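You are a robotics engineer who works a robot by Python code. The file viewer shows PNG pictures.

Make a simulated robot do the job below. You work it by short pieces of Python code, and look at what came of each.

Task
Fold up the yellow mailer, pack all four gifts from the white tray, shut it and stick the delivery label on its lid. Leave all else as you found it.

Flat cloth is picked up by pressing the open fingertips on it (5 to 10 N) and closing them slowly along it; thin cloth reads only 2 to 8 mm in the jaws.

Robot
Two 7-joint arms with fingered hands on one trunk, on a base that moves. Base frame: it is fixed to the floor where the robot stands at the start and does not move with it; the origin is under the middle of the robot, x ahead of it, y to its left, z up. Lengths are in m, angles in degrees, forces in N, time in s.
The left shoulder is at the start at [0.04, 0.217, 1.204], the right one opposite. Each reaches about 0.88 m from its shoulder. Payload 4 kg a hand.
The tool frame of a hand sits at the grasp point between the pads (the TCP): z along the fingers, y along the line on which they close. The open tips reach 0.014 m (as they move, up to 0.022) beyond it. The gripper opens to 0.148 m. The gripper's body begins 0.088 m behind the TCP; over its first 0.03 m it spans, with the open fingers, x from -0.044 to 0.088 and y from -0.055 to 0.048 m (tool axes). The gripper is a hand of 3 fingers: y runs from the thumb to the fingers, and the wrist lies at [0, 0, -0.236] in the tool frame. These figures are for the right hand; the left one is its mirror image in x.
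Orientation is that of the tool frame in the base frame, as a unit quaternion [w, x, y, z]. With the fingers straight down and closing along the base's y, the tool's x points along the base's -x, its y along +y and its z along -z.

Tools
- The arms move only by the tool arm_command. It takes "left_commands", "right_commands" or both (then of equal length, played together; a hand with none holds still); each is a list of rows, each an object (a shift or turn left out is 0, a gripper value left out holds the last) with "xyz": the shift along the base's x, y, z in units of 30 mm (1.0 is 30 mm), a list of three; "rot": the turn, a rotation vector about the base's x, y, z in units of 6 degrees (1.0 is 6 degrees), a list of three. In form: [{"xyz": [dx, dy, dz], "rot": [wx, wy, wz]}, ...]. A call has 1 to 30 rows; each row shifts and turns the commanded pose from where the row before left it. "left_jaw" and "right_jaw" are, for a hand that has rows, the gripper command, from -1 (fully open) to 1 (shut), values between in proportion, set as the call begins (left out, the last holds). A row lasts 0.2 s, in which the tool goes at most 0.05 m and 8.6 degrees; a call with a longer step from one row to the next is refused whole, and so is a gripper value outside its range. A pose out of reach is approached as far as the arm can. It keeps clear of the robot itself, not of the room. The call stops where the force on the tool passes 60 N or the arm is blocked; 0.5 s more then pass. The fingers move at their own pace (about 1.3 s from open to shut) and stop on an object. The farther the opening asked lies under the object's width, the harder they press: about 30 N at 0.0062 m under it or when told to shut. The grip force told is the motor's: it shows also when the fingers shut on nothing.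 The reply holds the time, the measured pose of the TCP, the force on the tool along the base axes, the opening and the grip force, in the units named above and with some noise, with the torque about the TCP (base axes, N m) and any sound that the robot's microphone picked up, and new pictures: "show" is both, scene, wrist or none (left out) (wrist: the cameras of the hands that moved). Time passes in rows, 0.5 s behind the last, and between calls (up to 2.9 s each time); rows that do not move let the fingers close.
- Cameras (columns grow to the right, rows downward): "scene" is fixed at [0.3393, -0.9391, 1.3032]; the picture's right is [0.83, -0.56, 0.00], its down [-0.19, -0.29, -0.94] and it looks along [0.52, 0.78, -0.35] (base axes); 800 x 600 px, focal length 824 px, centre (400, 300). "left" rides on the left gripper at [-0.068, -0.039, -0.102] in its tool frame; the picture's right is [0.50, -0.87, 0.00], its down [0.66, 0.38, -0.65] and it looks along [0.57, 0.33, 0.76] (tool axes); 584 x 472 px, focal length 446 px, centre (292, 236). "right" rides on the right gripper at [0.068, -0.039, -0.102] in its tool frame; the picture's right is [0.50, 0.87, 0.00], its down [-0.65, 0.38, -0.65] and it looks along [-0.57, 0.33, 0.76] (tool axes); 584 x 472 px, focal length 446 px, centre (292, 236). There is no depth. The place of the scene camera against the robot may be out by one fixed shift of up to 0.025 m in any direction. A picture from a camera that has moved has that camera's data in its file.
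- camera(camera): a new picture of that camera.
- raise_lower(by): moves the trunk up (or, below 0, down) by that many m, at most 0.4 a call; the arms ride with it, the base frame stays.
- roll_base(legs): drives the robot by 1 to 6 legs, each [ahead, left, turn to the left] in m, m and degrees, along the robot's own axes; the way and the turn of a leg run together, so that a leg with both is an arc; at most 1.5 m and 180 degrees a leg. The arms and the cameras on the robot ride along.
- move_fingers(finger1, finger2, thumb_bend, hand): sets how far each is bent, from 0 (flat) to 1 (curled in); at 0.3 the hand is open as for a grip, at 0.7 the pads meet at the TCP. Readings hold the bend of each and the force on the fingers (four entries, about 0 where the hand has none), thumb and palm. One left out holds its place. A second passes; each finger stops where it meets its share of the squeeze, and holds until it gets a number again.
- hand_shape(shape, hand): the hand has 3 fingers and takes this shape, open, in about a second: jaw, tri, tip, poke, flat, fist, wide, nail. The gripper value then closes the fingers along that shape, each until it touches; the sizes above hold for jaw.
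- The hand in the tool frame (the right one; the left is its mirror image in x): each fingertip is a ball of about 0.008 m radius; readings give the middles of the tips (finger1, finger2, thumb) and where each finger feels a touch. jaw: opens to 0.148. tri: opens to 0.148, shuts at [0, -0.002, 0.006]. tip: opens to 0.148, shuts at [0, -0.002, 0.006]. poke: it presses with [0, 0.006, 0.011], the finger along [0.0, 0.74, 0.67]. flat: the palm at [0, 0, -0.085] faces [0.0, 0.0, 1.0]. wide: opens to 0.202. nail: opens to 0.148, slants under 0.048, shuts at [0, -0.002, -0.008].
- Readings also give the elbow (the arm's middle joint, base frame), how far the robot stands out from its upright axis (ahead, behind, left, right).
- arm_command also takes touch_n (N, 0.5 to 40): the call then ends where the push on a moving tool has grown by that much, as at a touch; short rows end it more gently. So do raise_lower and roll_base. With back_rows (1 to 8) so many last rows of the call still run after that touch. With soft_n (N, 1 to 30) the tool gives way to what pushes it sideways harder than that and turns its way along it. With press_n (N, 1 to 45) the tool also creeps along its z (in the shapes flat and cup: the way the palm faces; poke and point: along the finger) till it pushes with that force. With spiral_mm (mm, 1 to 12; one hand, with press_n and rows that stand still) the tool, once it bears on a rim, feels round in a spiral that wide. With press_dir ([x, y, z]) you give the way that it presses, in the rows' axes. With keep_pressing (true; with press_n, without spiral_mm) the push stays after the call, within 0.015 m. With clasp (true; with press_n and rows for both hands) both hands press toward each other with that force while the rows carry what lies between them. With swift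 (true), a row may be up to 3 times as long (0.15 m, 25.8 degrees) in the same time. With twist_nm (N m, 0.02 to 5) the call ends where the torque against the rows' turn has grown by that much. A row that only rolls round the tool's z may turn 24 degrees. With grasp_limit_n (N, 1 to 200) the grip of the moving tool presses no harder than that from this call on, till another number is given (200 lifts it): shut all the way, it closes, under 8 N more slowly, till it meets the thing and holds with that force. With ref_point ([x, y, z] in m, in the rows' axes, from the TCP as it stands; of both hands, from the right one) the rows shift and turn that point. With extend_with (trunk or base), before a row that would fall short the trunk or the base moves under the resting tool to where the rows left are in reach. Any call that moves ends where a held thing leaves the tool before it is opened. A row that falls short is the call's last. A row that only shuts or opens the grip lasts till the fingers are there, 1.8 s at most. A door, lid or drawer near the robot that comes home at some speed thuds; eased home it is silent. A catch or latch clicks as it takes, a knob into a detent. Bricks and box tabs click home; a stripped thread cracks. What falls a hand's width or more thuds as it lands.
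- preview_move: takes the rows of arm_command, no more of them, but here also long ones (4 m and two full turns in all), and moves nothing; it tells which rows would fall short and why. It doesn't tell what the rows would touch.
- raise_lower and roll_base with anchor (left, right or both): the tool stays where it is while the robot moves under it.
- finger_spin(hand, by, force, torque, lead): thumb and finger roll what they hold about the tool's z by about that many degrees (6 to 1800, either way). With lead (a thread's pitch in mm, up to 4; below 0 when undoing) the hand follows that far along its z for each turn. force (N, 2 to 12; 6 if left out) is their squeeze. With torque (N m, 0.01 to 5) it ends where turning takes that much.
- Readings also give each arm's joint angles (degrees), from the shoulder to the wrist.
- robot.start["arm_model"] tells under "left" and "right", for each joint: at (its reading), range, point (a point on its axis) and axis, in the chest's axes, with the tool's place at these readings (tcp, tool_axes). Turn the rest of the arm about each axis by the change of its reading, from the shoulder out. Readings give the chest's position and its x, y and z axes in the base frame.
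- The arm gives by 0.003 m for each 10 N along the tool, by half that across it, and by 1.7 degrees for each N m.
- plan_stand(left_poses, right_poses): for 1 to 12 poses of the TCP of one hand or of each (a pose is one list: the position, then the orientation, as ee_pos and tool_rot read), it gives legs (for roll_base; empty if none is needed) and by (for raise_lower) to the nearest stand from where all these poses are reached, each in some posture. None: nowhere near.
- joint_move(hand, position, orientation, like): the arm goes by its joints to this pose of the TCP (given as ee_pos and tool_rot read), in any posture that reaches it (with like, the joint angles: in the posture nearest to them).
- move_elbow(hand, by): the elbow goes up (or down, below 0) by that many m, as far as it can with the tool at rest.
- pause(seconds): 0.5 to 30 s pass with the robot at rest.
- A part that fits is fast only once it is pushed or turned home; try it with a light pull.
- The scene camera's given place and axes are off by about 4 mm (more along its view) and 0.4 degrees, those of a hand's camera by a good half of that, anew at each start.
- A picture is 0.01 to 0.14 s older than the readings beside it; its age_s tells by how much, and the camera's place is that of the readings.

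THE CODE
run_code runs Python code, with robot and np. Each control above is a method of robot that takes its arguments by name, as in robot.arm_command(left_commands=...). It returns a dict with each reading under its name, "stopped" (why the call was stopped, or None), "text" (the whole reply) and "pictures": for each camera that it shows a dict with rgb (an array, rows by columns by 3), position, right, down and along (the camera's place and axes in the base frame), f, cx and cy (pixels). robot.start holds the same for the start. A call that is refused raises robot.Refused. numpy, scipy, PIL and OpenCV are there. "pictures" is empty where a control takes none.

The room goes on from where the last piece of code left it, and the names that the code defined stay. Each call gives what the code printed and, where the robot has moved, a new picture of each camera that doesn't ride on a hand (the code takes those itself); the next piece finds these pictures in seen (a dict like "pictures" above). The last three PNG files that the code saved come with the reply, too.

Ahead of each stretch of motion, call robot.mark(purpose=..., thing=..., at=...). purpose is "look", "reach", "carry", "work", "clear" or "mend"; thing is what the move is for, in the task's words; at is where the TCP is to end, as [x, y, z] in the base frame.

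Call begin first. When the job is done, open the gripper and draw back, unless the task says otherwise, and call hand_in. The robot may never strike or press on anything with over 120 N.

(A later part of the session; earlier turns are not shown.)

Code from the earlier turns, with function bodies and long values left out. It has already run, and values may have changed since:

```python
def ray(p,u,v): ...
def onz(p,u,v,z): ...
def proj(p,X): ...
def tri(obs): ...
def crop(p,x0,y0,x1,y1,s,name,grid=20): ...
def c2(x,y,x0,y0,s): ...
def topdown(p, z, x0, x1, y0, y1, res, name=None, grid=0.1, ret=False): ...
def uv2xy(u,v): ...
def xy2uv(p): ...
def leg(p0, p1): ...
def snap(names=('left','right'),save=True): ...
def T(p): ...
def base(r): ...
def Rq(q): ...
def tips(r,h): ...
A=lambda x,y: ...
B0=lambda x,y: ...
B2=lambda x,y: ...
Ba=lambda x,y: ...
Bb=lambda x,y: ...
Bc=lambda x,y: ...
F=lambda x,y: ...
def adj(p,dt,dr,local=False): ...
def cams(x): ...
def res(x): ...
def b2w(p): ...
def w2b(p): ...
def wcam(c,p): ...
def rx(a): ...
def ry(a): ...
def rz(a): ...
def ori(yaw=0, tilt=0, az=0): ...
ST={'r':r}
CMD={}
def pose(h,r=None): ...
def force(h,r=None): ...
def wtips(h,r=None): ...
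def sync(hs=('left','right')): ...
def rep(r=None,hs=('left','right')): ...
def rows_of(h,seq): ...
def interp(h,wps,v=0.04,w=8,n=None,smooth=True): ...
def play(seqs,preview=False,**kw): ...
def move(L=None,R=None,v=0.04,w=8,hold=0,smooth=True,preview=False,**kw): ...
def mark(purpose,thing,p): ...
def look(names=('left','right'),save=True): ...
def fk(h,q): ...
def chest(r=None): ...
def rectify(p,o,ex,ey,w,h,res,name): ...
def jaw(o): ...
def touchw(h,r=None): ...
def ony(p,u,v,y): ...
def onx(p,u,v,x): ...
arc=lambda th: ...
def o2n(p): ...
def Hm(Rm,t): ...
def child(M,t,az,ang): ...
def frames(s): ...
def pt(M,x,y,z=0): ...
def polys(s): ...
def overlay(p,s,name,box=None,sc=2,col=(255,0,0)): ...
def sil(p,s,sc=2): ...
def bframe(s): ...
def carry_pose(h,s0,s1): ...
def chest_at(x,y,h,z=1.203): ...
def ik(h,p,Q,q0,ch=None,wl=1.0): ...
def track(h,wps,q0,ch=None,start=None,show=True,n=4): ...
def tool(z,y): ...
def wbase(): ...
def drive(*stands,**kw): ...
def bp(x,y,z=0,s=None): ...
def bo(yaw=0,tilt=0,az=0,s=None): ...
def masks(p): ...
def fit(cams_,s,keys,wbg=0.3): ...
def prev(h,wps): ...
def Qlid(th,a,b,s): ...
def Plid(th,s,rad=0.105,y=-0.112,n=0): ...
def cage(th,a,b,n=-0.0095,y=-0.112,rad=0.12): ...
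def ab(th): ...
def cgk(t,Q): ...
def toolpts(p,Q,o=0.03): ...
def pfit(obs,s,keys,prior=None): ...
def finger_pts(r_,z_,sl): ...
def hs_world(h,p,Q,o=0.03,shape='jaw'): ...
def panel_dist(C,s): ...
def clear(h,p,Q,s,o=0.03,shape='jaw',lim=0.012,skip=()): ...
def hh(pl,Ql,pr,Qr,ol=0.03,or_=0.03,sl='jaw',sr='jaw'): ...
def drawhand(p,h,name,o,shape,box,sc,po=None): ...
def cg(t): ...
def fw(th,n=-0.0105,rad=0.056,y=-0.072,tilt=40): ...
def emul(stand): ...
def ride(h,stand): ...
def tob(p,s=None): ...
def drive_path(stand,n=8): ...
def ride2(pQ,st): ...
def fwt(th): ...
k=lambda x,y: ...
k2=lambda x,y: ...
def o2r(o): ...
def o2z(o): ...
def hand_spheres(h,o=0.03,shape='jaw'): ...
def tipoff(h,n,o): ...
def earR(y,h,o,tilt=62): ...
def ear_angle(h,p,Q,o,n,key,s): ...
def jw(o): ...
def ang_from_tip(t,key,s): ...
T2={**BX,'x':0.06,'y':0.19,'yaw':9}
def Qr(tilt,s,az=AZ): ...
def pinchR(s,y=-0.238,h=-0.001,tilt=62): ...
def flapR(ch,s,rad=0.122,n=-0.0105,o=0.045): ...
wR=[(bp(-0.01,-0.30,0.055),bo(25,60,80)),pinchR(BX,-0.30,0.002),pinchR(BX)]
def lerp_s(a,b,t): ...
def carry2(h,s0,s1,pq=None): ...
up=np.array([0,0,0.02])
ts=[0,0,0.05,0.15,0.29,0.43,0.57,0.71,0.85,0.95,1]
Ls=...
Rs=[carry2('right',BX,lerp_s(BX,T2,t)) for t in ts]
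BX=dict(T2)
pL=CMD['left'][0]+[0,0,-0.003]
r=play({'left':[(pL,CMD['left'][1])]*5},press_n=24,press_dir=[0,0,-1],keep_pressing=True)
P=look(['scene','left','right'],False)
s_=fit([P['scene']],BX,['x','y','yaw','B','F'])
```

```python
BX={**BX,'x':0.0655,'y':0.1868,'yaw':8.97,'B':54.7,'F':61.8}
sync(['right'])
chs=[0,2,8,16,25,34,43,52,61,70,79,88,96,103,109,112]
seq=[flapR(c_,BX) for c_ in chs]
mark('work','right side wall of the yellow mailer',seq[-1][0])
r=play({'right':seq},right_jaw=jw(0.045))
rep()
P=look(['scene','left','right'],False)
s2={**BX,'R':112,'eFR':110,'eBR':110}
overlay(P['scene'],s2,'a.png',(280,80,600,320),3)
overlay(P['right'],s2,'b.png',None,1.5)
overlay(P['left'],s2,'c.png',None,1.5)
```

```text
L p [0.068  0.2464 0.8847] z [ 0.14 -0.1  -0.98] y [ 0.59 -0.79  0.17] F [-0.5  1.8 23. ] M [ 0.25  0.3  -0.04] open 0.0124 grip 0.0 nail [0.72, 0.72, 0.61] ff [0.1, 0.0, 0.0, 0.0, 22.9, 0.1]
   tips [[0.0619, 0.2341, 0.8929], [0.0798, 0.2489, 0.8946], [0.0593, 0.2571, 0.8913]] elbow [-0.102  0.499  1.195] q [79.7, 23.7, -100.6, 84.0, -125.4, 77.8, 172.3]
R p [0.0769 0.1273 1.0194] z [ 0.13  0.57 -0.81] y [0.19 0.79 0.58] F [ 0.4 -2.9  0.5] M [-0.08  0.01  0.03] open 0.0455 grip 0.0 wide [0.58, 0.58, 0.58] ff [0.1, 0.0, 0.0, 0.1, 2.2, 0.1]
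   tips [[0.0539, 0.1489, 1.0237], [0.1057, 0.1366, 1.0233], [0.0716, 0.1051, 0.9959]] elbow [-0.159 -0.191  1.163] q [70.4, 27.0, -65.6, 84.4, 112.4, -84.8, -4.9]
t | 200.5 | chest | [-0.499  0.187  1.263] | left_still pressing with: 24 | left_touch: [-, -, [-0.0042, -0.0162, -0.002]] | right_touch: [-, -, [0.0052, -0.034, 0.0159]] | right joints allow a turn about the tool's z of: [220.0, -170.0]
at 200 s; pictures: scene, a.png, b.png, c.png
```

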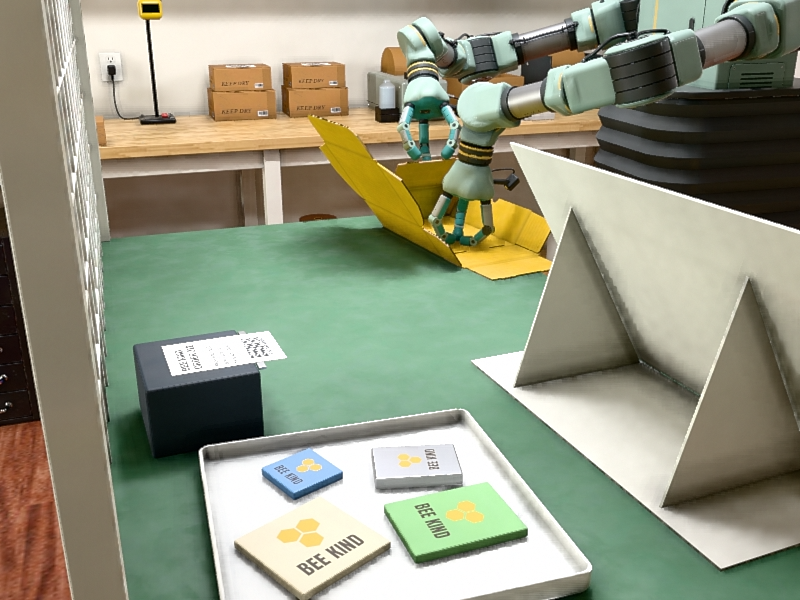

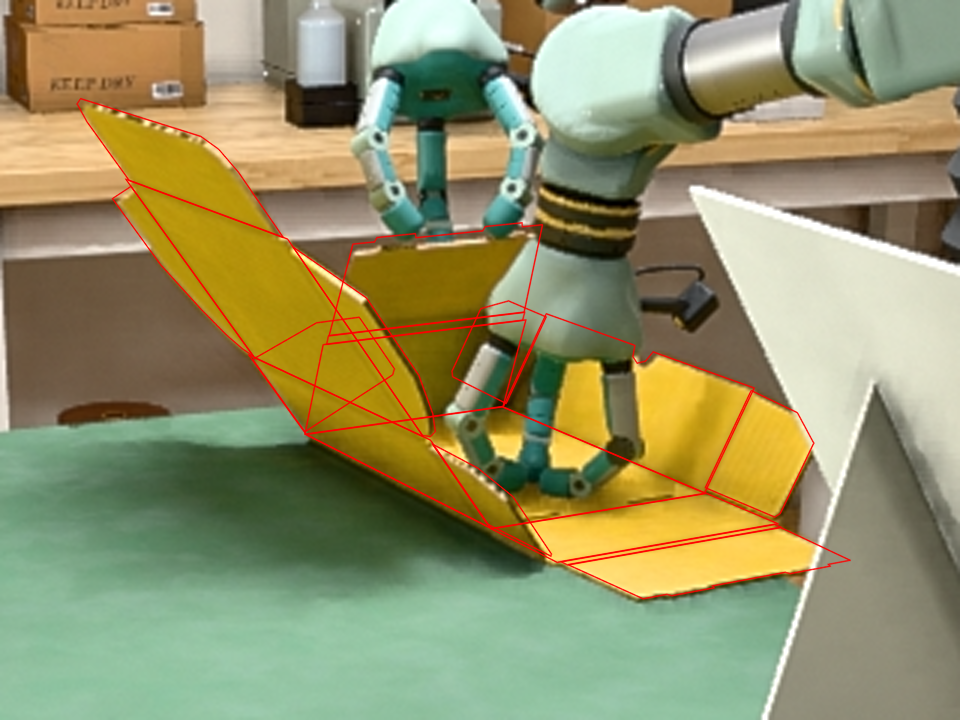

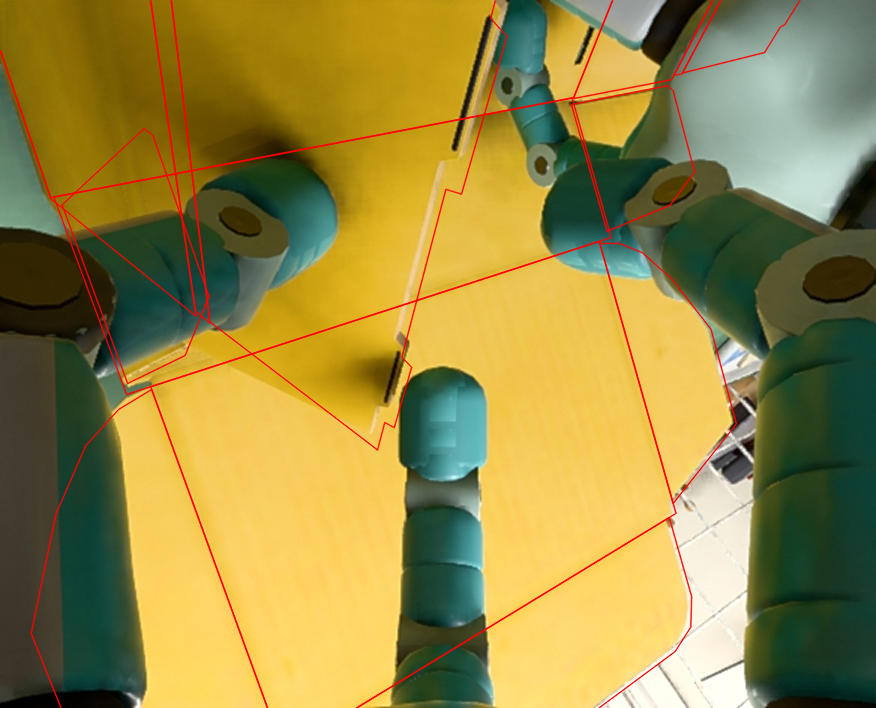

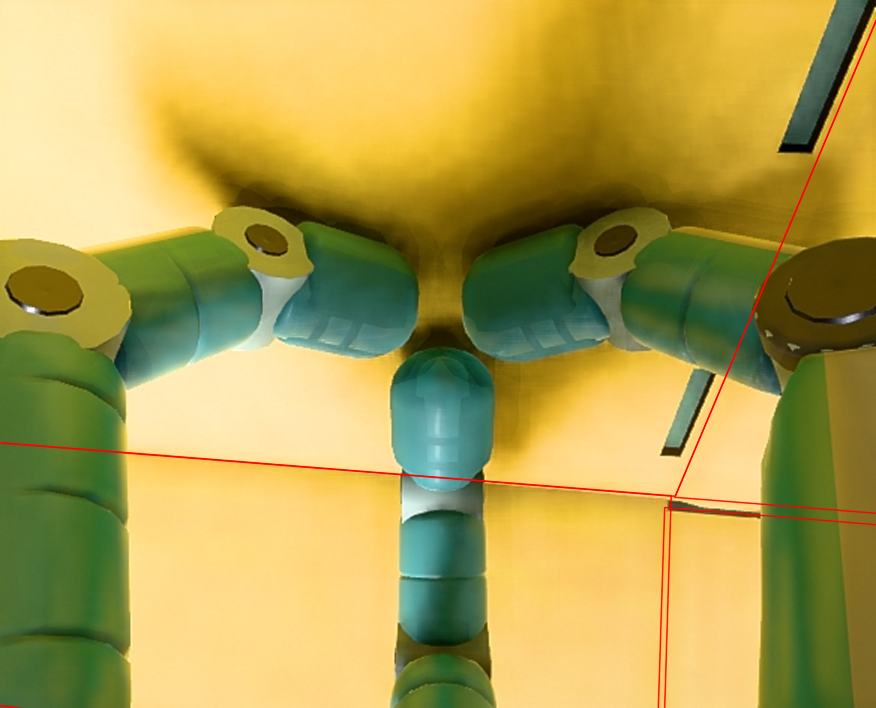

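```python
crop(P['right'],40,160,320,340,4,'a.png')
crop(P['scene'],360,140,480,240,8,'b.png',10)
```

```text
at 200 s; pictures: a.png, b.png
```

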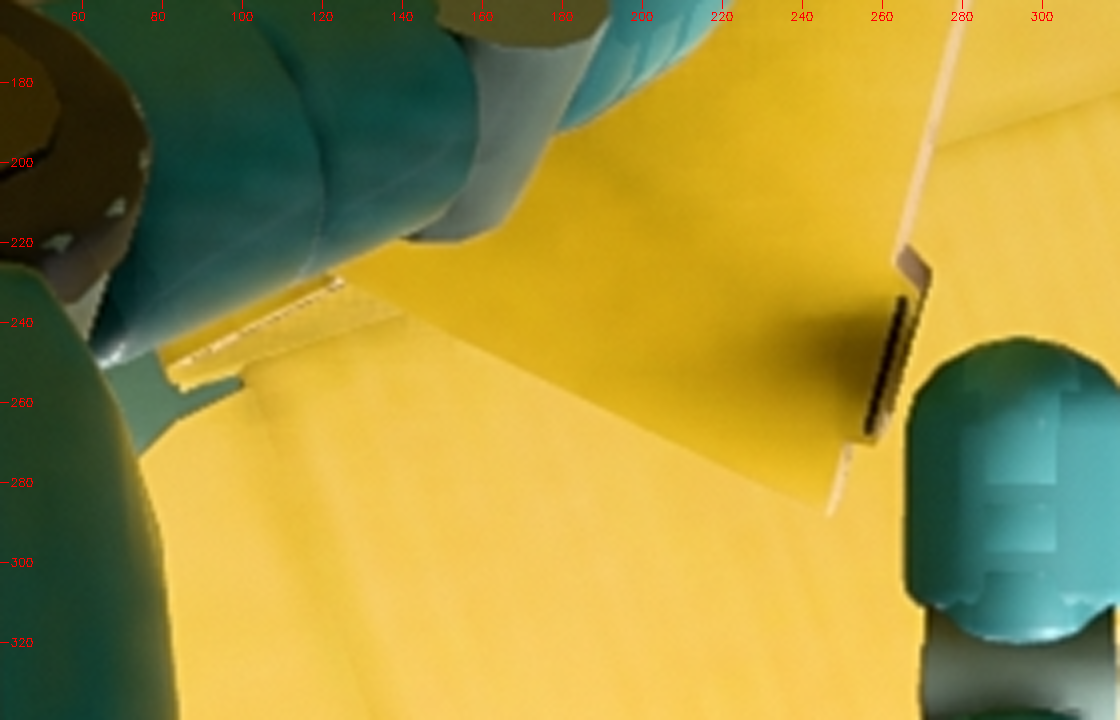

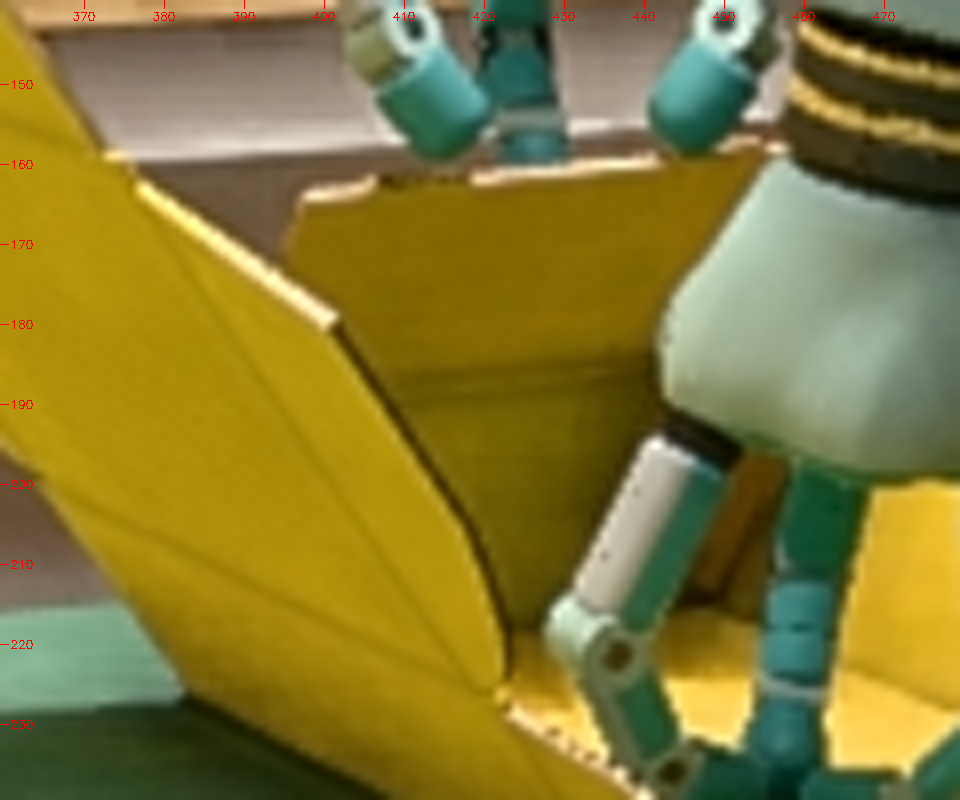

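```python
s2=pfit([(P['right'],'iR',0.066,0.068,(248,288)),(P['scene'],'iR',0.066,0.068,(397,164.3)),(P['right'],'iR',0.066,-0.024,(294.5,107))],{**BX,'R':100,'iR':25,'eFR':100,'eBR':100},['R','iR']);print(s2)
overlay(P['right'],s2,'b.png',None,1.5)
overlay(P['scene'],s2,'a.png',(360,140,480,240),8)
```

```text
res [ 2.2 -2.3  0.8  0.1 -0.9  1.8]
{'x': 0.0655, 'y': 0.1868, 'yaw': 8.97, 'B': 54.7, 'F': 61.8, 'lid': 0, 'eFR': 100, 'eBR': 100, 'R': 99.5184, 'iR': 29.508}
at 200 s; pictures: b.png, a.png
```

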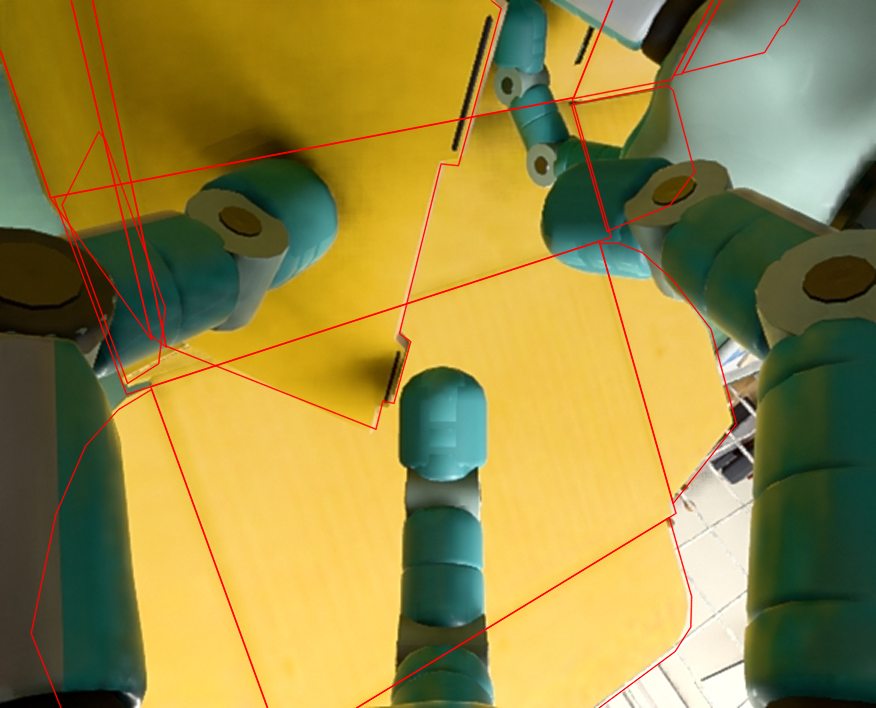

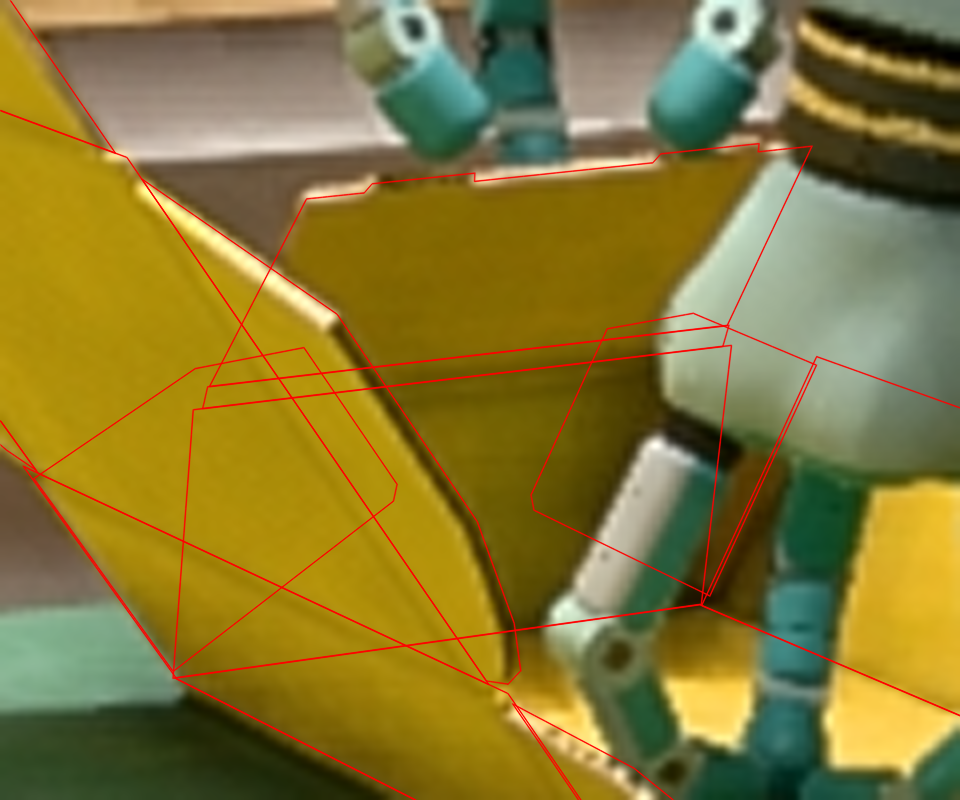

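```python
def earL(y,h,o,tilt=62,x=0):
    Q=bo(120,tilt,270);return bp(x,y,h)-Q@(tipoff('left','f1',o)+tipoff('left','th',o))/2,Q
def flapR2(ch,rad,n=-0.0105,tilt=None,o=0.045):
    Q=Qr(tilt or np.interp(ch,[0,60,112],[60,48,36]),BX);return pt(frames({**BX,'R':ch})['R'],rad,-0.005,n)-Q@tipoff('right','th',o),Q
QRp=bo(-30,10,45)
pRp=bp(0.012,-0.045,0.016)
wR1=[flapR2(98,0.124,tilt=36),flapR2(82,0.128,tilt=36),flapR2(68,0.136,tilt=36),flapR2(62,0.158,tilt=34)]
wR2=[flapR2(85,0.165,tilt=26),(bp(0.005,-0.06,0.13),bo(-27,15,55)),(pRp,QRp)]
Srest={**BX,'R':55,'iR':15,'eFR':76,'eBR':76}
wL1=[(bp(0.005,0.085,0.035),bo(200,16,305)),(bp(0,0.17,0.085),bo(160,38,280)),earL(0.235,0.035,0.202)]
print('pinL',tob(pose('left')[0]))
sq=interp('right',wR1+wR2,0.03)
for p,Q in sq: print(tob(p).round(3),clear('right',p,Q,Srest,0.045))
print()
for p,Q in interp('left',wL1,0.03): print(tob(p).round(3),clear('left',p,Q,Srest,0.01,'nail'))
def hookL(ch,x,rad=0.122,n=-0.0105,o=0.045):
    az=np.interp(ch,[0,20,60,112],[325,322,300,292]);Q=bo(az-210,np.interp(ch,[0,60,112],[60,48,36]),az)
    return pt(frames({**BX,'L':ch})['L'],rad,-x,n)-Q@tipoff('left','f1',o),Q
allL=wL1+[earL(0.172,0.011,0.202),earL(0.15,0.03,0.11),earL(0.09,0.035,0.11),earL(0.2,0.05,0.11),hookL(0,-0.1),hookL(0,-0.055),hookL(30,-0.04),hookL(60,-0.02),hookL(90,-0.01),hookL(112,-0.005),hookL(60,-0.005),earL(0.2,0.02,0.202),earL(0.1,0.012,0.202),earL(0.1,0.05,0.18)]
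prev('left',allL)
track('left',allL,ST['r']['left_joint angles'])
prev('right',wR1+wR2)
track('right',wR1+wR2,ST['r']['right_joint angles'])
```

```text
pinL [0.0117 0.0585 0.0027]
[ 0.003 -0.073  0.144] 
[ 0.003 -0.102  0.148] 
[ 0.003 -0.132  0.147] iR-th1:2 iR-th0:8
[ 0.003 -0.16   0.147] iR-thtip:-7 iR-th0:-3 iR-th1:9
[ 0.003 -0.169  0.16 ] iR-thtip:9
[ 0.004 -0.142  0.172] 
[ 0.004 -0.115  0.181] 
[ 0.005 -0.094  0.161] 
[ 0.005 -0.072  0.141] 
[ 0.006 -0.058  0.118] 
[ 0.008 -0.055  0.089] 
[ 0.009 -0.051  0.06 ] 
[ 0.011 -0.047  0.031] base-thtip:11
[ 0.012 -0.045  0.016] base-thtip:-3 table-thtip:-1 base-th0:1 base-f1tip:3 table-th0:4 table-f1tip:6 base-f2tip:6 base-f10:9 base-th1:9 base-f20:12

[0.008 0.069 0.012] base-th1:8 base-thtip:9 base-th0:9 base-f1tip:12
[0.005 0.085 0.035] 
[0.004 0.1   0.044] 
[0.003 0.115 0.052] 
[0.002 0.129 0.061] 
[0.002 0.144 0.07 ] 
[0.001 0.159 0.078] 
[0.    0.171 0.085] 
[0.    0.176 0.084] 
[0.    0.181 0.082] 
[0.    0.186 0.081] 
[0.    0.191 0.08 ] 
[0.    0.196 0.079] 
[0.    0.198 0.078] 
every row is in reach
left fingertips at the last pose, as now bent (base frame): [[1.218, 0.155, 0.962], [1.207, 0.166, 0.981], [1.195, 0.157, 0.963]]
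l [0.057 0.272 0.917] err 0.0 q [  69.   32.  -80.   94. -139.   89.  157.] elb [-0.14  0.55  1.15] wr [0.01 0.32 1.14]
l [0.039 0.355 0.967] err 0.0 q [  61.   54.  -68.   99. -106.   67.  100.] elb [-0.22  0.67  1.16] wr [-0.01  0.49  1.15]
l [0.035 0.383 0.96 ] err 0.0 q [ 44.  54. -52.  82. -73.  69.  22.] elb [-0.26  0.67  1.11] wr [0.   0.59 1.07]
l [0.044 0.32  0.936] err 0.0 q [ 44.  47. -54.  82. -77.  63.  29.] elb [-0.24  0.64  1.09] wr [0.01 0.53 1.05]
l [0.044 0.326 0.943] err 0.0 q [ 44.  48. -54.  83. -77.  63.  29.] elb [-0.24  0.64  1.09] wr [0.01 0.53 1.05]
l [0.053 0.266 0.948] err 0.0 q [ 47.  42. -57.  84. -82.  58.  38.] elb [-0.22  0.62  1.08] wr [0.02 0.47 1.06]
l [0.036 0.375 0.963] err 0.0 q [ 44.  54. -53.  83. -74.  68.  24.] elb [-0.26  0.67  1.11] wr [0.   0.58 1.07]
l [-0.061  0.401  0.901] err 0.0 q [ -16.   33.   -3.  130. -164.   55.   47.] elb [-0.49  0.6   0.96] wr [-0.24  0.49  1.02]
l [-0.017  0.408  0.901] err 0.0 q [  -8.   25.    2.  124. -159.   64.   32.] elb [-0.46  0.56  0.93] wr [-0.2   0.5   1.02]
l [0.002 0.396 0.962] err 0.0 q [   7.   42.   -9.  126. -153.   74.   41.] elb [-0.38  0.64  0.99] wr [-0.16  0.5   1.1 ]
l [0.027 0.354 1.009] err 0.0 q [  32.   49.  -29.  118. -135.   77.   34.] elb [-0.28  0.66  1.07] wr [-0.08  0.49  1.17]
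l [0.047 0.293 1.029] err 0.0 q [  54.   45.  -49.  112. -135.   83.   38.] elb [-0.2   0.63  1.12] wr [-0.04  0.42  1.21]
l [0.059 0.246 1.022] err 0.0 q [  66.   39.  -64.  105. -131.   81.   41.] elb [-0.16  0.59  1.15] wr [-0.01  0.36  1.21]
l [0.042 0.356 1.009] err 0.0 q [  52.   59.  -58.  114. -123.   55.   46.] elb [-0.26  0.69  1.15] wr [-0.07  0.49  1.17]
l [0.04  0.348 0.945] err 0.0 q [ 42.  49. -49.  82. -79.  68.  26.] elb [-0.25  0.65  1.09] wr [0.01 0.55 1.06]
l [0.056 0.249 0.937] err 0.0 q [ 45.  39. -54.  83. -87.  60.  39.] elb [-0.22  0.6   1.07] wr [0.02 0.45 1.05]
l [0.054 0.261 0.975] err 0.0 q [ 48.  42. -53.  87. -86.  61.  43.] elb [-0.21  0.62  1.08] wr [0.02 0.47 1.09]
every row is in reach
right fingertips at the last pose, as now bent (base frame): [[1.222, 0.258, 0.891], [1.179, 0.289, 0.893], [1.227, 0.311, 0.884]]
r [0.082 0.1   1.029] err 0.0 q [ 70.  29. -63.  82. 115. -88.  -9.] elb [-0.17 -0.2   1.16] wr [ 0.05 -0.03  1.22]
r [0.088 0.065 1.03 ] err 0.0 q [ 69.  31. -60.  79. 118. -91. -12.] elb [-0.18 -0.21  1.16] wr [ 0.06 -0.07  1.22]
r [0.093 0.033 1.027] err 0.0 q [ 68.  33. -57.  77. 120. -94. -16.] elb [-0.18 -0.22  1.16] wr [ 0.06 -0.1   1.22]
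r [0.096 0.012 1.039] err 0.0 q [ 70.  33. -56.  75. 122. -99. -15.] elb [-0.18 -0.23  1.17] wr [ 0.07 -0.12  1.23]
r [0.088 0.072 1.064] err 0.0 q [  77.   27.  -63.   78.  120. -103.   -0.] elb [-0.15 -0.19  1.2 ] wr [ 0.06 -0.03  1.28]
r [0.08  0.128 1.012] err 0.0 q [  78.   18.  -73.   78.  110. -103.   15.] elb [-0.13 -0.13  1.2 ] wr [0.05 0.07 1.24]
r [0.084 0.144 0.898] err 0.0 q [ 69.  11. -77.  67.  97. -96.  11.] elb [-0.14 -0.09  1.14] wr [0.06 0.11 1.13]
at 200 s; pictures: scene
```

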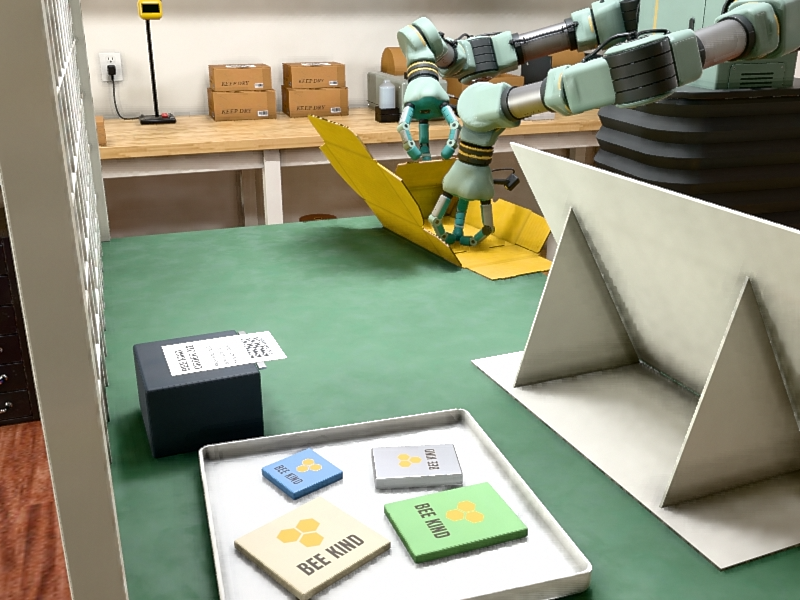

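```python
mark('clear','right side wall of the yellow mailer',wR1[-1][0])
r=move(R=wR1,v=0.025)
rep(hs=('right',))
sync(['left'])
pRp=bp(0.012,-0.045,0.02)
wR2=[flapR2(85,0.165,tilt=26),(bp(0.005,-0.06,0.13),bo(-27,15,55)),(pRp,QRp)]
mark('reach','yellow mailer (hold it down, left ears)',pRp)
r=move(L=wL1,R=wR2,v=0.03,right_jaw=1.0)
mark('work','yellow mailer (hold it down)',bp(0.012,-0.045,0.012))
r=play({'right':[(pRp+[0,0,-0.003],QRp)]*6},press_n=24,press_dir=[0,0,-1],keep_pressing=True)
mark('reach','left ears of the yellow mailer',earL(0.172,0.011,0.202)[0])
ST['r']=robot.hand_shape(shape='wide',hand='left')
rep()
P=look(['scene','left','right'],False)
overlay(P['scene'],Srest,'a.png',(280,80,600,320),3)
overlay(P['left'],Srest,'c.png',None,1.5)
overlay(P['right'],Srest,'b.png',None,1.5)
```

```text
R p [0.0943 0.0115 1.0345] z [ 0.12  0.55 -0.83] y [0.19 0.81 0.56] F [-0.5 -0.3  0.1] M [ 0.01 -0.03 -0.01] open 0.0455 grip 0.1 wide [0.58, 0.58, 0.58] ff [0.1, 0.0, 0.0, 0.1, 0.0, 0.0]
   tips [[0.0713, 0.0332, 1.0385], [0.1232, 0.0209, 1.0379], [0.0894, -0.0096, 1.0122]] elbow [-0.184 -0.237  1.185] q [72.4, 35.4, -62.6, 76.1, 123.6, -93.5, -16.6]
t | 202.2 | chest | [-0.499  0.187  1.263] | left_still pressing with: 24 | left_touch: [-, -, [-0.0043, -0.0158, -0.0028]] | right joints allow a turn about the tool's z of: [220.0, -170.0]
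L p [0.032  0.3848 0.9483] z [ 0.13 -0.87 -0.47] y [-0.82 -0.36  0.45] F [ 0.8 -0.5  0.1] M [0.   0.02 0.01] open 0.2016 grip 0.1 wide [0.06, 0.06, 0.01] ff [0.0, 0.0, 0.1, 0.0, 0.0, 0.1]
   tips [[-0.0661, 0.4044, 0.9054], [0.0394, 0.3438, 1.049], [0.1181, 0.4335, 0.9057]] elbow [-0.252  0.682  1.138] q [53.6, 57.3, -71.0, 81.7, -57.7, 61.2, 16.3]
R p [0.0823 0.1444 0.8986] z [ 0.1   0.14 -0.99] y [0.35 0.92 0.16] F [-5.8 -4.1 23.2] M [-0.12  0.23  0.04] open 0.0 grip 14.7 wide [0.7, 0.7, 0.7] ff [0.1, 0.0, 0.0, 0.0, 34.8, 0.0]
   tips [[0.0793, 0.1506, 0.8916], [0.0897, 0.1472, 0.8925], [0.0812, 0.1403, 0.8921]] elbow [-0.131 -0.092  1.156] q [72.3, 11.5, -82.8, 68.7, 100.1, -92.3, 12.0]
t | 208.6 | chest | [-0.501  0.188  1.261] | right_still pressing with: 24 | right_touch: [-, -, [0.0015, -0.0028, 0.0093]]
at 209 s; pictures: scene, a.png, c.png, b.png
```

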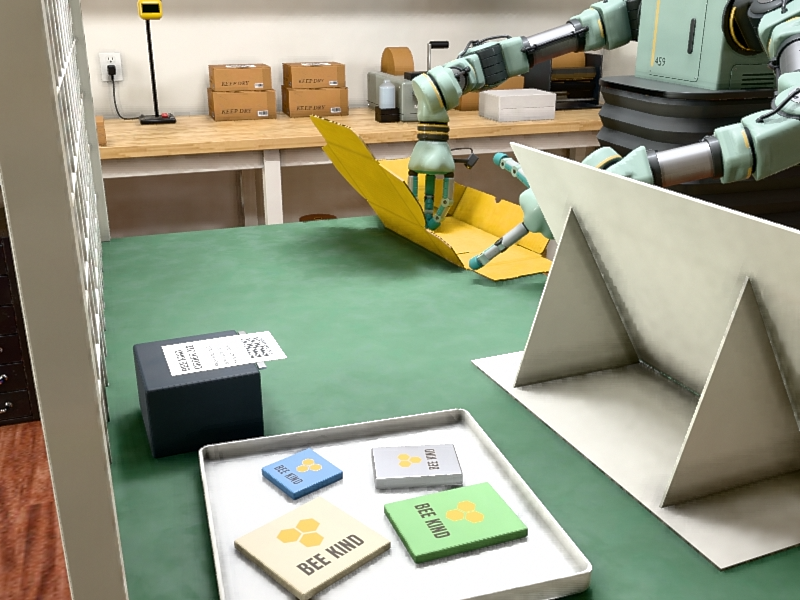

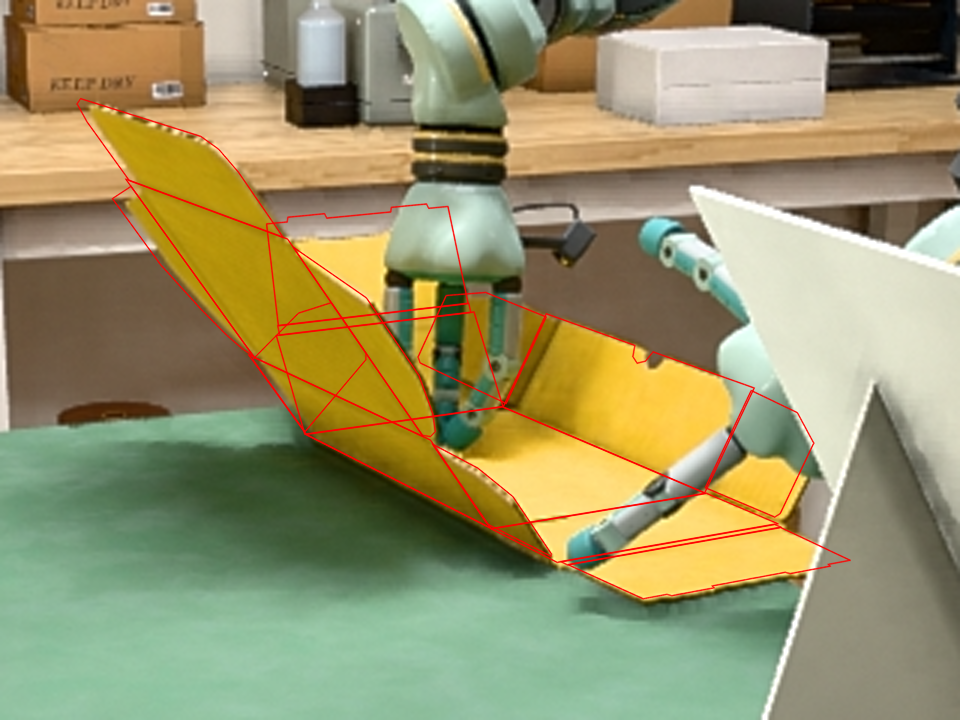

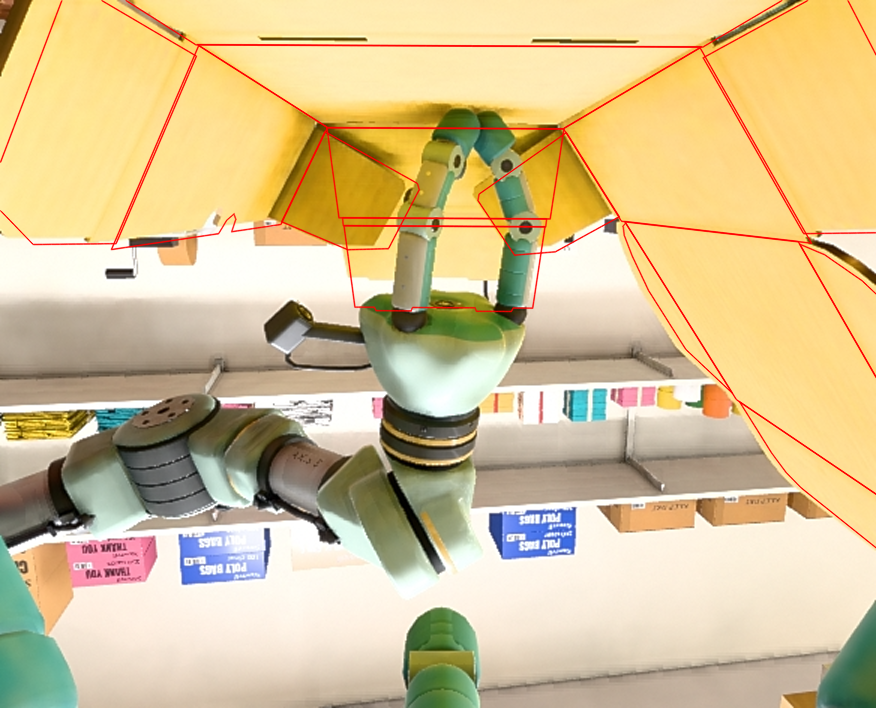

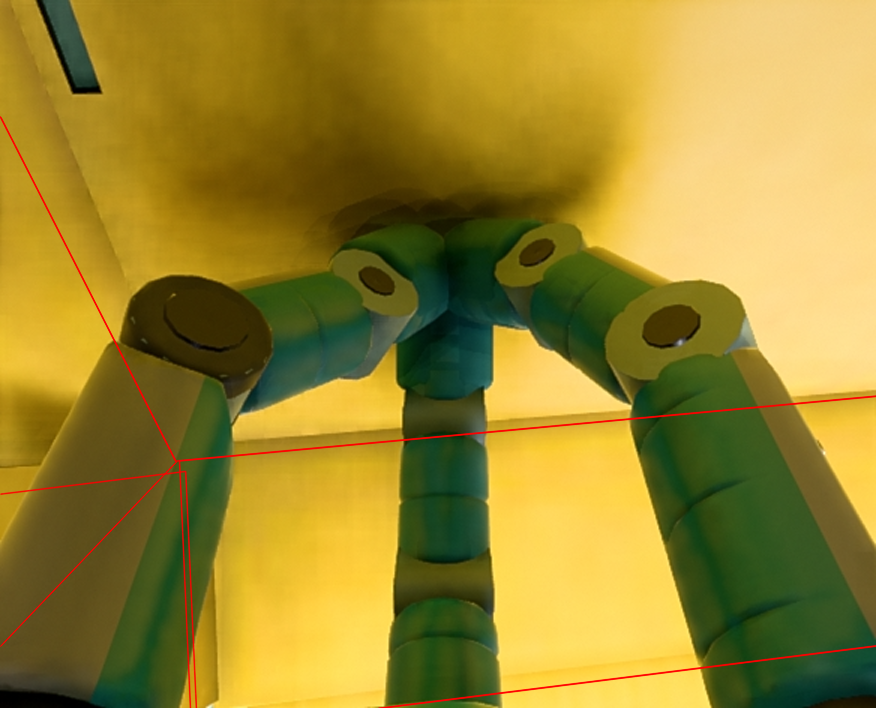

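```python
sync(['left'])
crop(P['left'],0,0,300,200,4,'a.png')
crop(P['left'],284,0,584,200,4,'b.png')
```

```text
at 209 s; pictures: a.png, b.png
```

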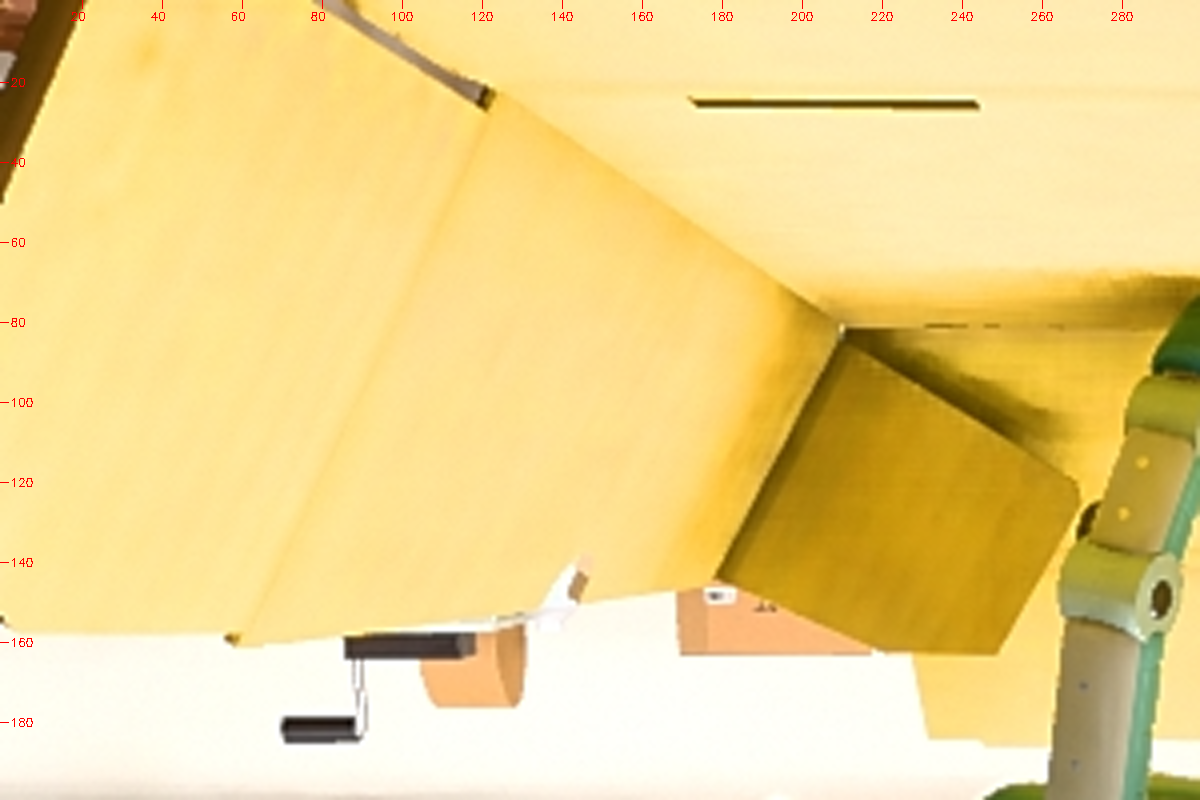

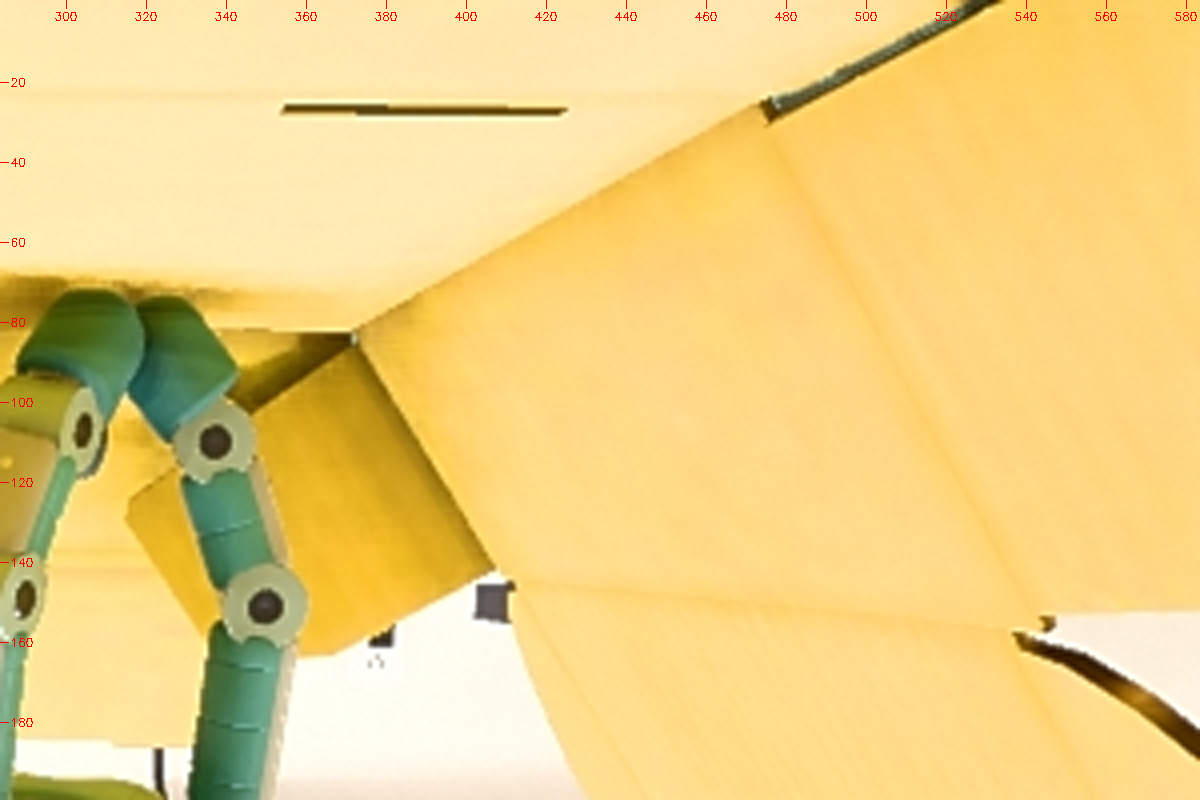

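```python
c=P['left']
obs=[(c,'base',-0.074,0.115,(122.5,22)),(c,'base',0.074,0.115,(474,24)),(c,'base',-0.074,-0.115,(210,81)),(c,'base',0.074,-0.115,(372,82.5)),
(c,'F',0.068,-0.1125,(59,161)),(c,'F',0.068,0.1125,(177,146)),(c,'B',0.0695,0.106,(537,157)),(c,'B',0.0695,-0.106,(412,145)),
(c,'eFR',0.07,-0.05,(249,163)),(c,'eBR',0.07,0.005,(315,127)),(c,'iR',0.066,-0.068,(232,184))]
s_=pfit(obs,{**Srest,'R':45,'iR':10},['x','y','yaw','F','B','eFR','eBR','R']);print(s_)
overlay(P['scene'],s_,'a.png',(280,80,600,320),3)
overlay(P['left'],s_,'c.png',None,1.5)
overlay(P['right'],s_,'b.png',None,1.5)
print([tob(t,s_).round(4) for t in wtips('left')])
```

```text
res [-0.4  1.4  0.1  2.7  0.8  2.4 -0.8  2.  -0.   4.2 -0.4  2.5  0.3  5.5  0.3  3.  -1.2  1.3  0.9  1.5  0.1  0. ]
{'x': 0.0617, 'y': 0.1957, 'yaw': 7.7512, 'B': 55.4106, 'F': 60.086, 'lid': 0, 'eFR': 66.3753, 'eBR': 63.1356, 'R': 42.2236, 'iR': 10}
[array([-0.0984,  0.224 ,  0.0234]), array([-0.0021,  0.1498,  0.167 ]), array([0.088 , 0.228 , 0.0237])]
at 209 s; pictures: a.png, c.png, b.png
```

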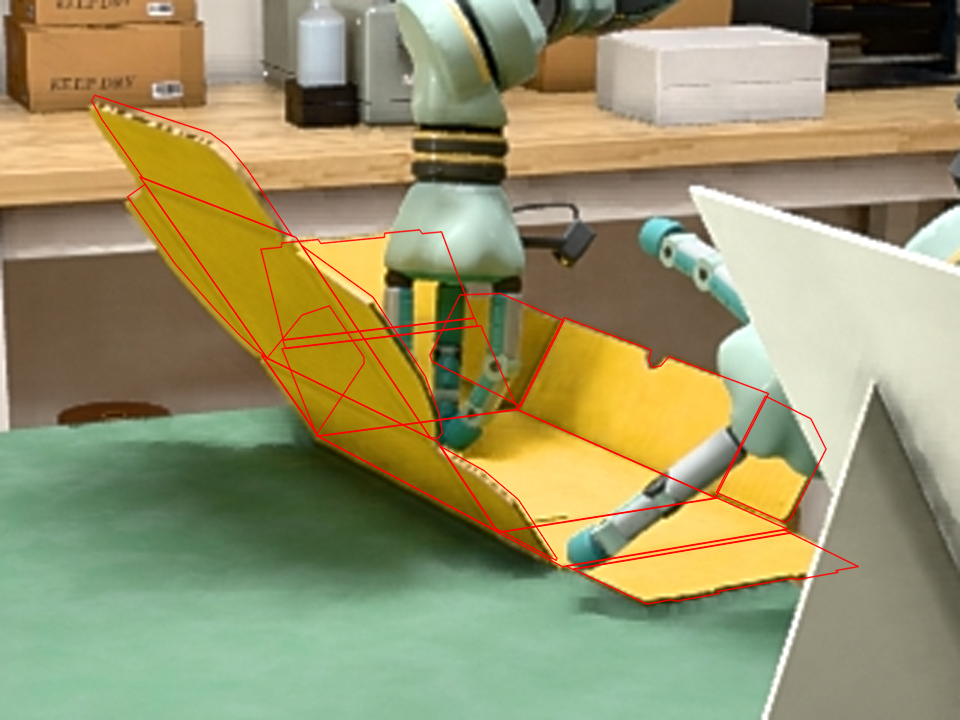

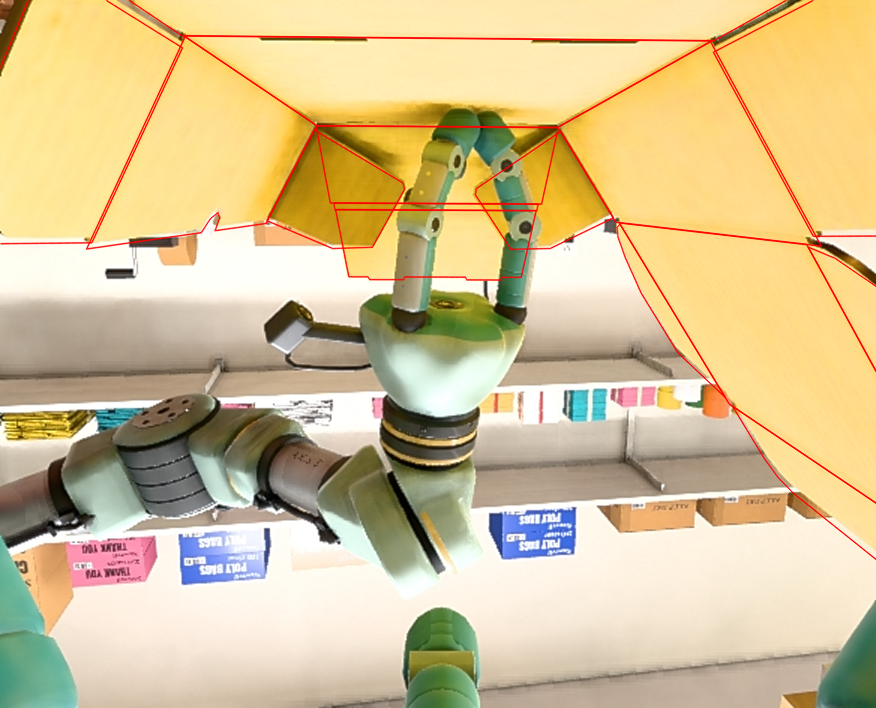

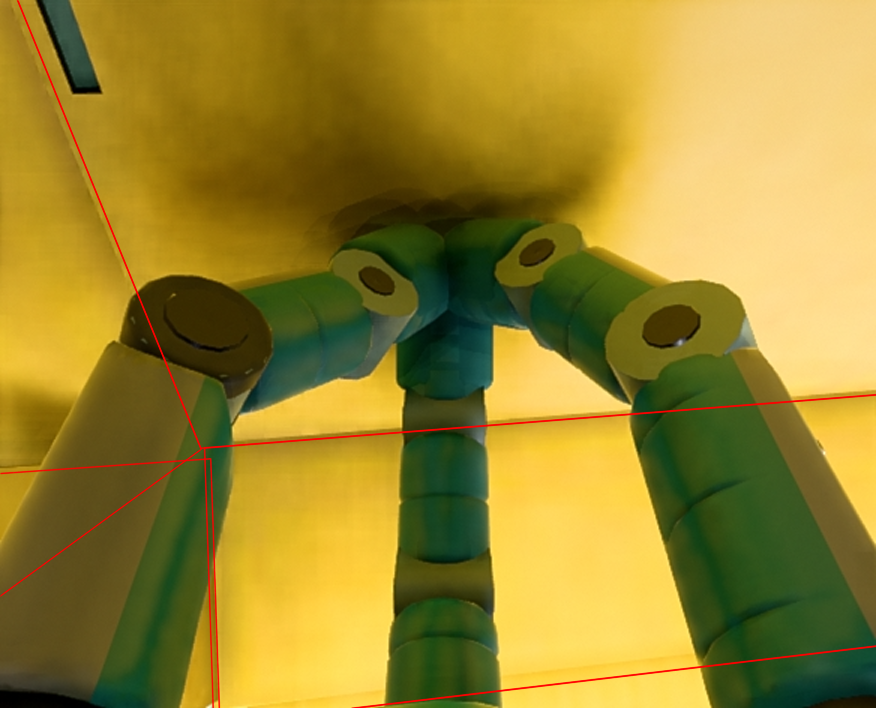

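```python
BX={**s_,'x':0.0621,'yaw':7.9}
pL,QL=pose('left')
TW=(wtips('left')-pL)@QL;print(TW.round(4))
midW=(TW[0]+TW[2])/2
def earLw(y,h,tilt=62,x=0.001,mid=None):
    Q=bo(120,tilt,270);return bp(x,y,h)-Q@(midW if mid is None else mid),Q
for y in (0.2,0.19,0.185,0.18,0.175,0.17,0.165):
    p,Q=earLw(y,0.0095);print(y,clear('left',p,Q,BX,[0.195,0.195,0.2],'wide'),[tob(p+Q@t).round(4).tolist() for t in TW[[0,2]]])
def ear_phi(t,side):
    M=frames(BX)['B' if side>0 else 'F'];l=np.linalg.inv(M)@np.r_[t,1];e=abs(l[1])-0.1125;n=l[2]
    return round(l[0],3),round(float(np.degrees(np.arctan2(n+0.001,e)+np.arcsin(min(1,0.009/np.hypot(n+0.001,e)))))),round(float(np.hypot(n,e)),3)
p,Q=earLw(0.176,0.0095)
for o in (0.19,0.17,0.15,0.13,0.11,0.1,0.09):
    print(o,[(tob(p+Q@tipoff('left',n,o)).round(3).tolist(),ear_phi(p+Q@tipoff('left',n,o),sd)) for n,sd in(('f1',-1),('th',1))])
```

```text
[[-0.0941  0.0537 -0.01  ]
 [ 0.0941  0.0539 -0.0103]
 [ 0.0002 -0.1072 -0.0114]]
0.2 table-thtip:3 eFL-f1tip:10 [[-0.0922, 0.1997, 0.0086], [0.0942, 0.2003, 0.0104]]
0.19 eFL-f1tip:2 eFL-f10:3 table-thtip:3 eBL-thtip:6 eBL-th0:6 eFL-f11:11 L-f1tip:12 [[-0.0922, 0.1897, 0.0086], [0.0942, 0.1903, 0.0104]]
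0.185 eFL-f10:-1 eFL-f1tip:1 eBL-th0:2 table-thtip:3 eBL-thtip:4 eFL-f11:6 eBL-th1:8 L-f1tip:11 L-f10:12 [[-0.0922, 0.1847, 0.0086], [0.0942, 0.1853, 0.0104]]
0.18 eFL-f10:-4 eBL-th0:-1 eFL-f1tip:1 eFL-f11:1 eBL-th1:3 table-thtip:3 eBL-thtip:3 L-f1tip:11 L-f10:12 [[-0.0922, 0.1797, 0.0086], [0.0942, 0.1803, 0.0104]]
0.175 eFL-f10:-8 eBL-th0:-5 eFL-f11:-3 eBL-th1:-2 eFL-f1tip:1 table-thtip:3 eBL-thtip:3 L-f1tip:11 L-f10:12 [[-0.0922, 0.1747, 0.0086], [0.0942, 0.1753, 0.0104]]
0.17 eFL-f10:-8 eBL-th0:-7 eBL-th1:-7 eFL-f11:-6 eFL-f1tip:1 table-thtip:3 eBL-thtip:3 L-f1tip:11 L-f10:12 [[-0.0922, 0.1697, 0.0086], [0.0942, 0.1703, 0.0104]]
0.165 eFL-f10:-8 eBL-th1:-7 eBL-th0:-7 eFL-f11:-6 eFL-f1tip:1 table-thtip:3 eBL-thtip:3 L-f1tip:11 L-f10:12 [[-0.0922, 0.1647, 0.0086], [0.0942, 0.1653, 0.0104]]
0.19 [([-0.089, 0.172, 0.009], (np.float64(0.016), 1, 0.06)), ([0.092, 0.172, 0.009], (np.float64(0.018), 0, 0.06))]
0.17 [([-0.08, 0.162, 0.01], (np.float64(0.012), 12, 0.05)), ([0.083, 0.162, 0.01], (np.float64(0.013), 10, 0.05))]
0.15 [([-0.071, 0.156, 0.013], (np.float64(0.01), 25, 0.044)), ([0.073, 0.156, 0.013], (np.float64(0.01), 23, 0.044))]
0.13 [([-0.062, 0.153, 0.017], (np.float64(0.009), 38, 0.045)), ([0.065, 0.153, 0.017], (np.float64(0.009), 36, 0.044))]
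0.11 [([-0.053, 0.151, 0.022], (np.float64(0.008), 49, 0.048)), ([0.056, 0.151, 0.022], (np.float64(0.007), 47, 0.047))]
0.1 [([-0.049, 0.149, 0.024], (np.float64(0.008), 53, 0.05)), ([0.051, 0.149, 0.024], (np.float64(0.007), 52, 0.049))]
0.09 [([-0.044, 0.148, 0.026], (np.float64(0.008), 58, 0.053)), ([0.047, 0.148, 0.026], (np.float64(0.006), 57, 0.052))]
at 209 s; pictures: none, as the robot has not moved
```

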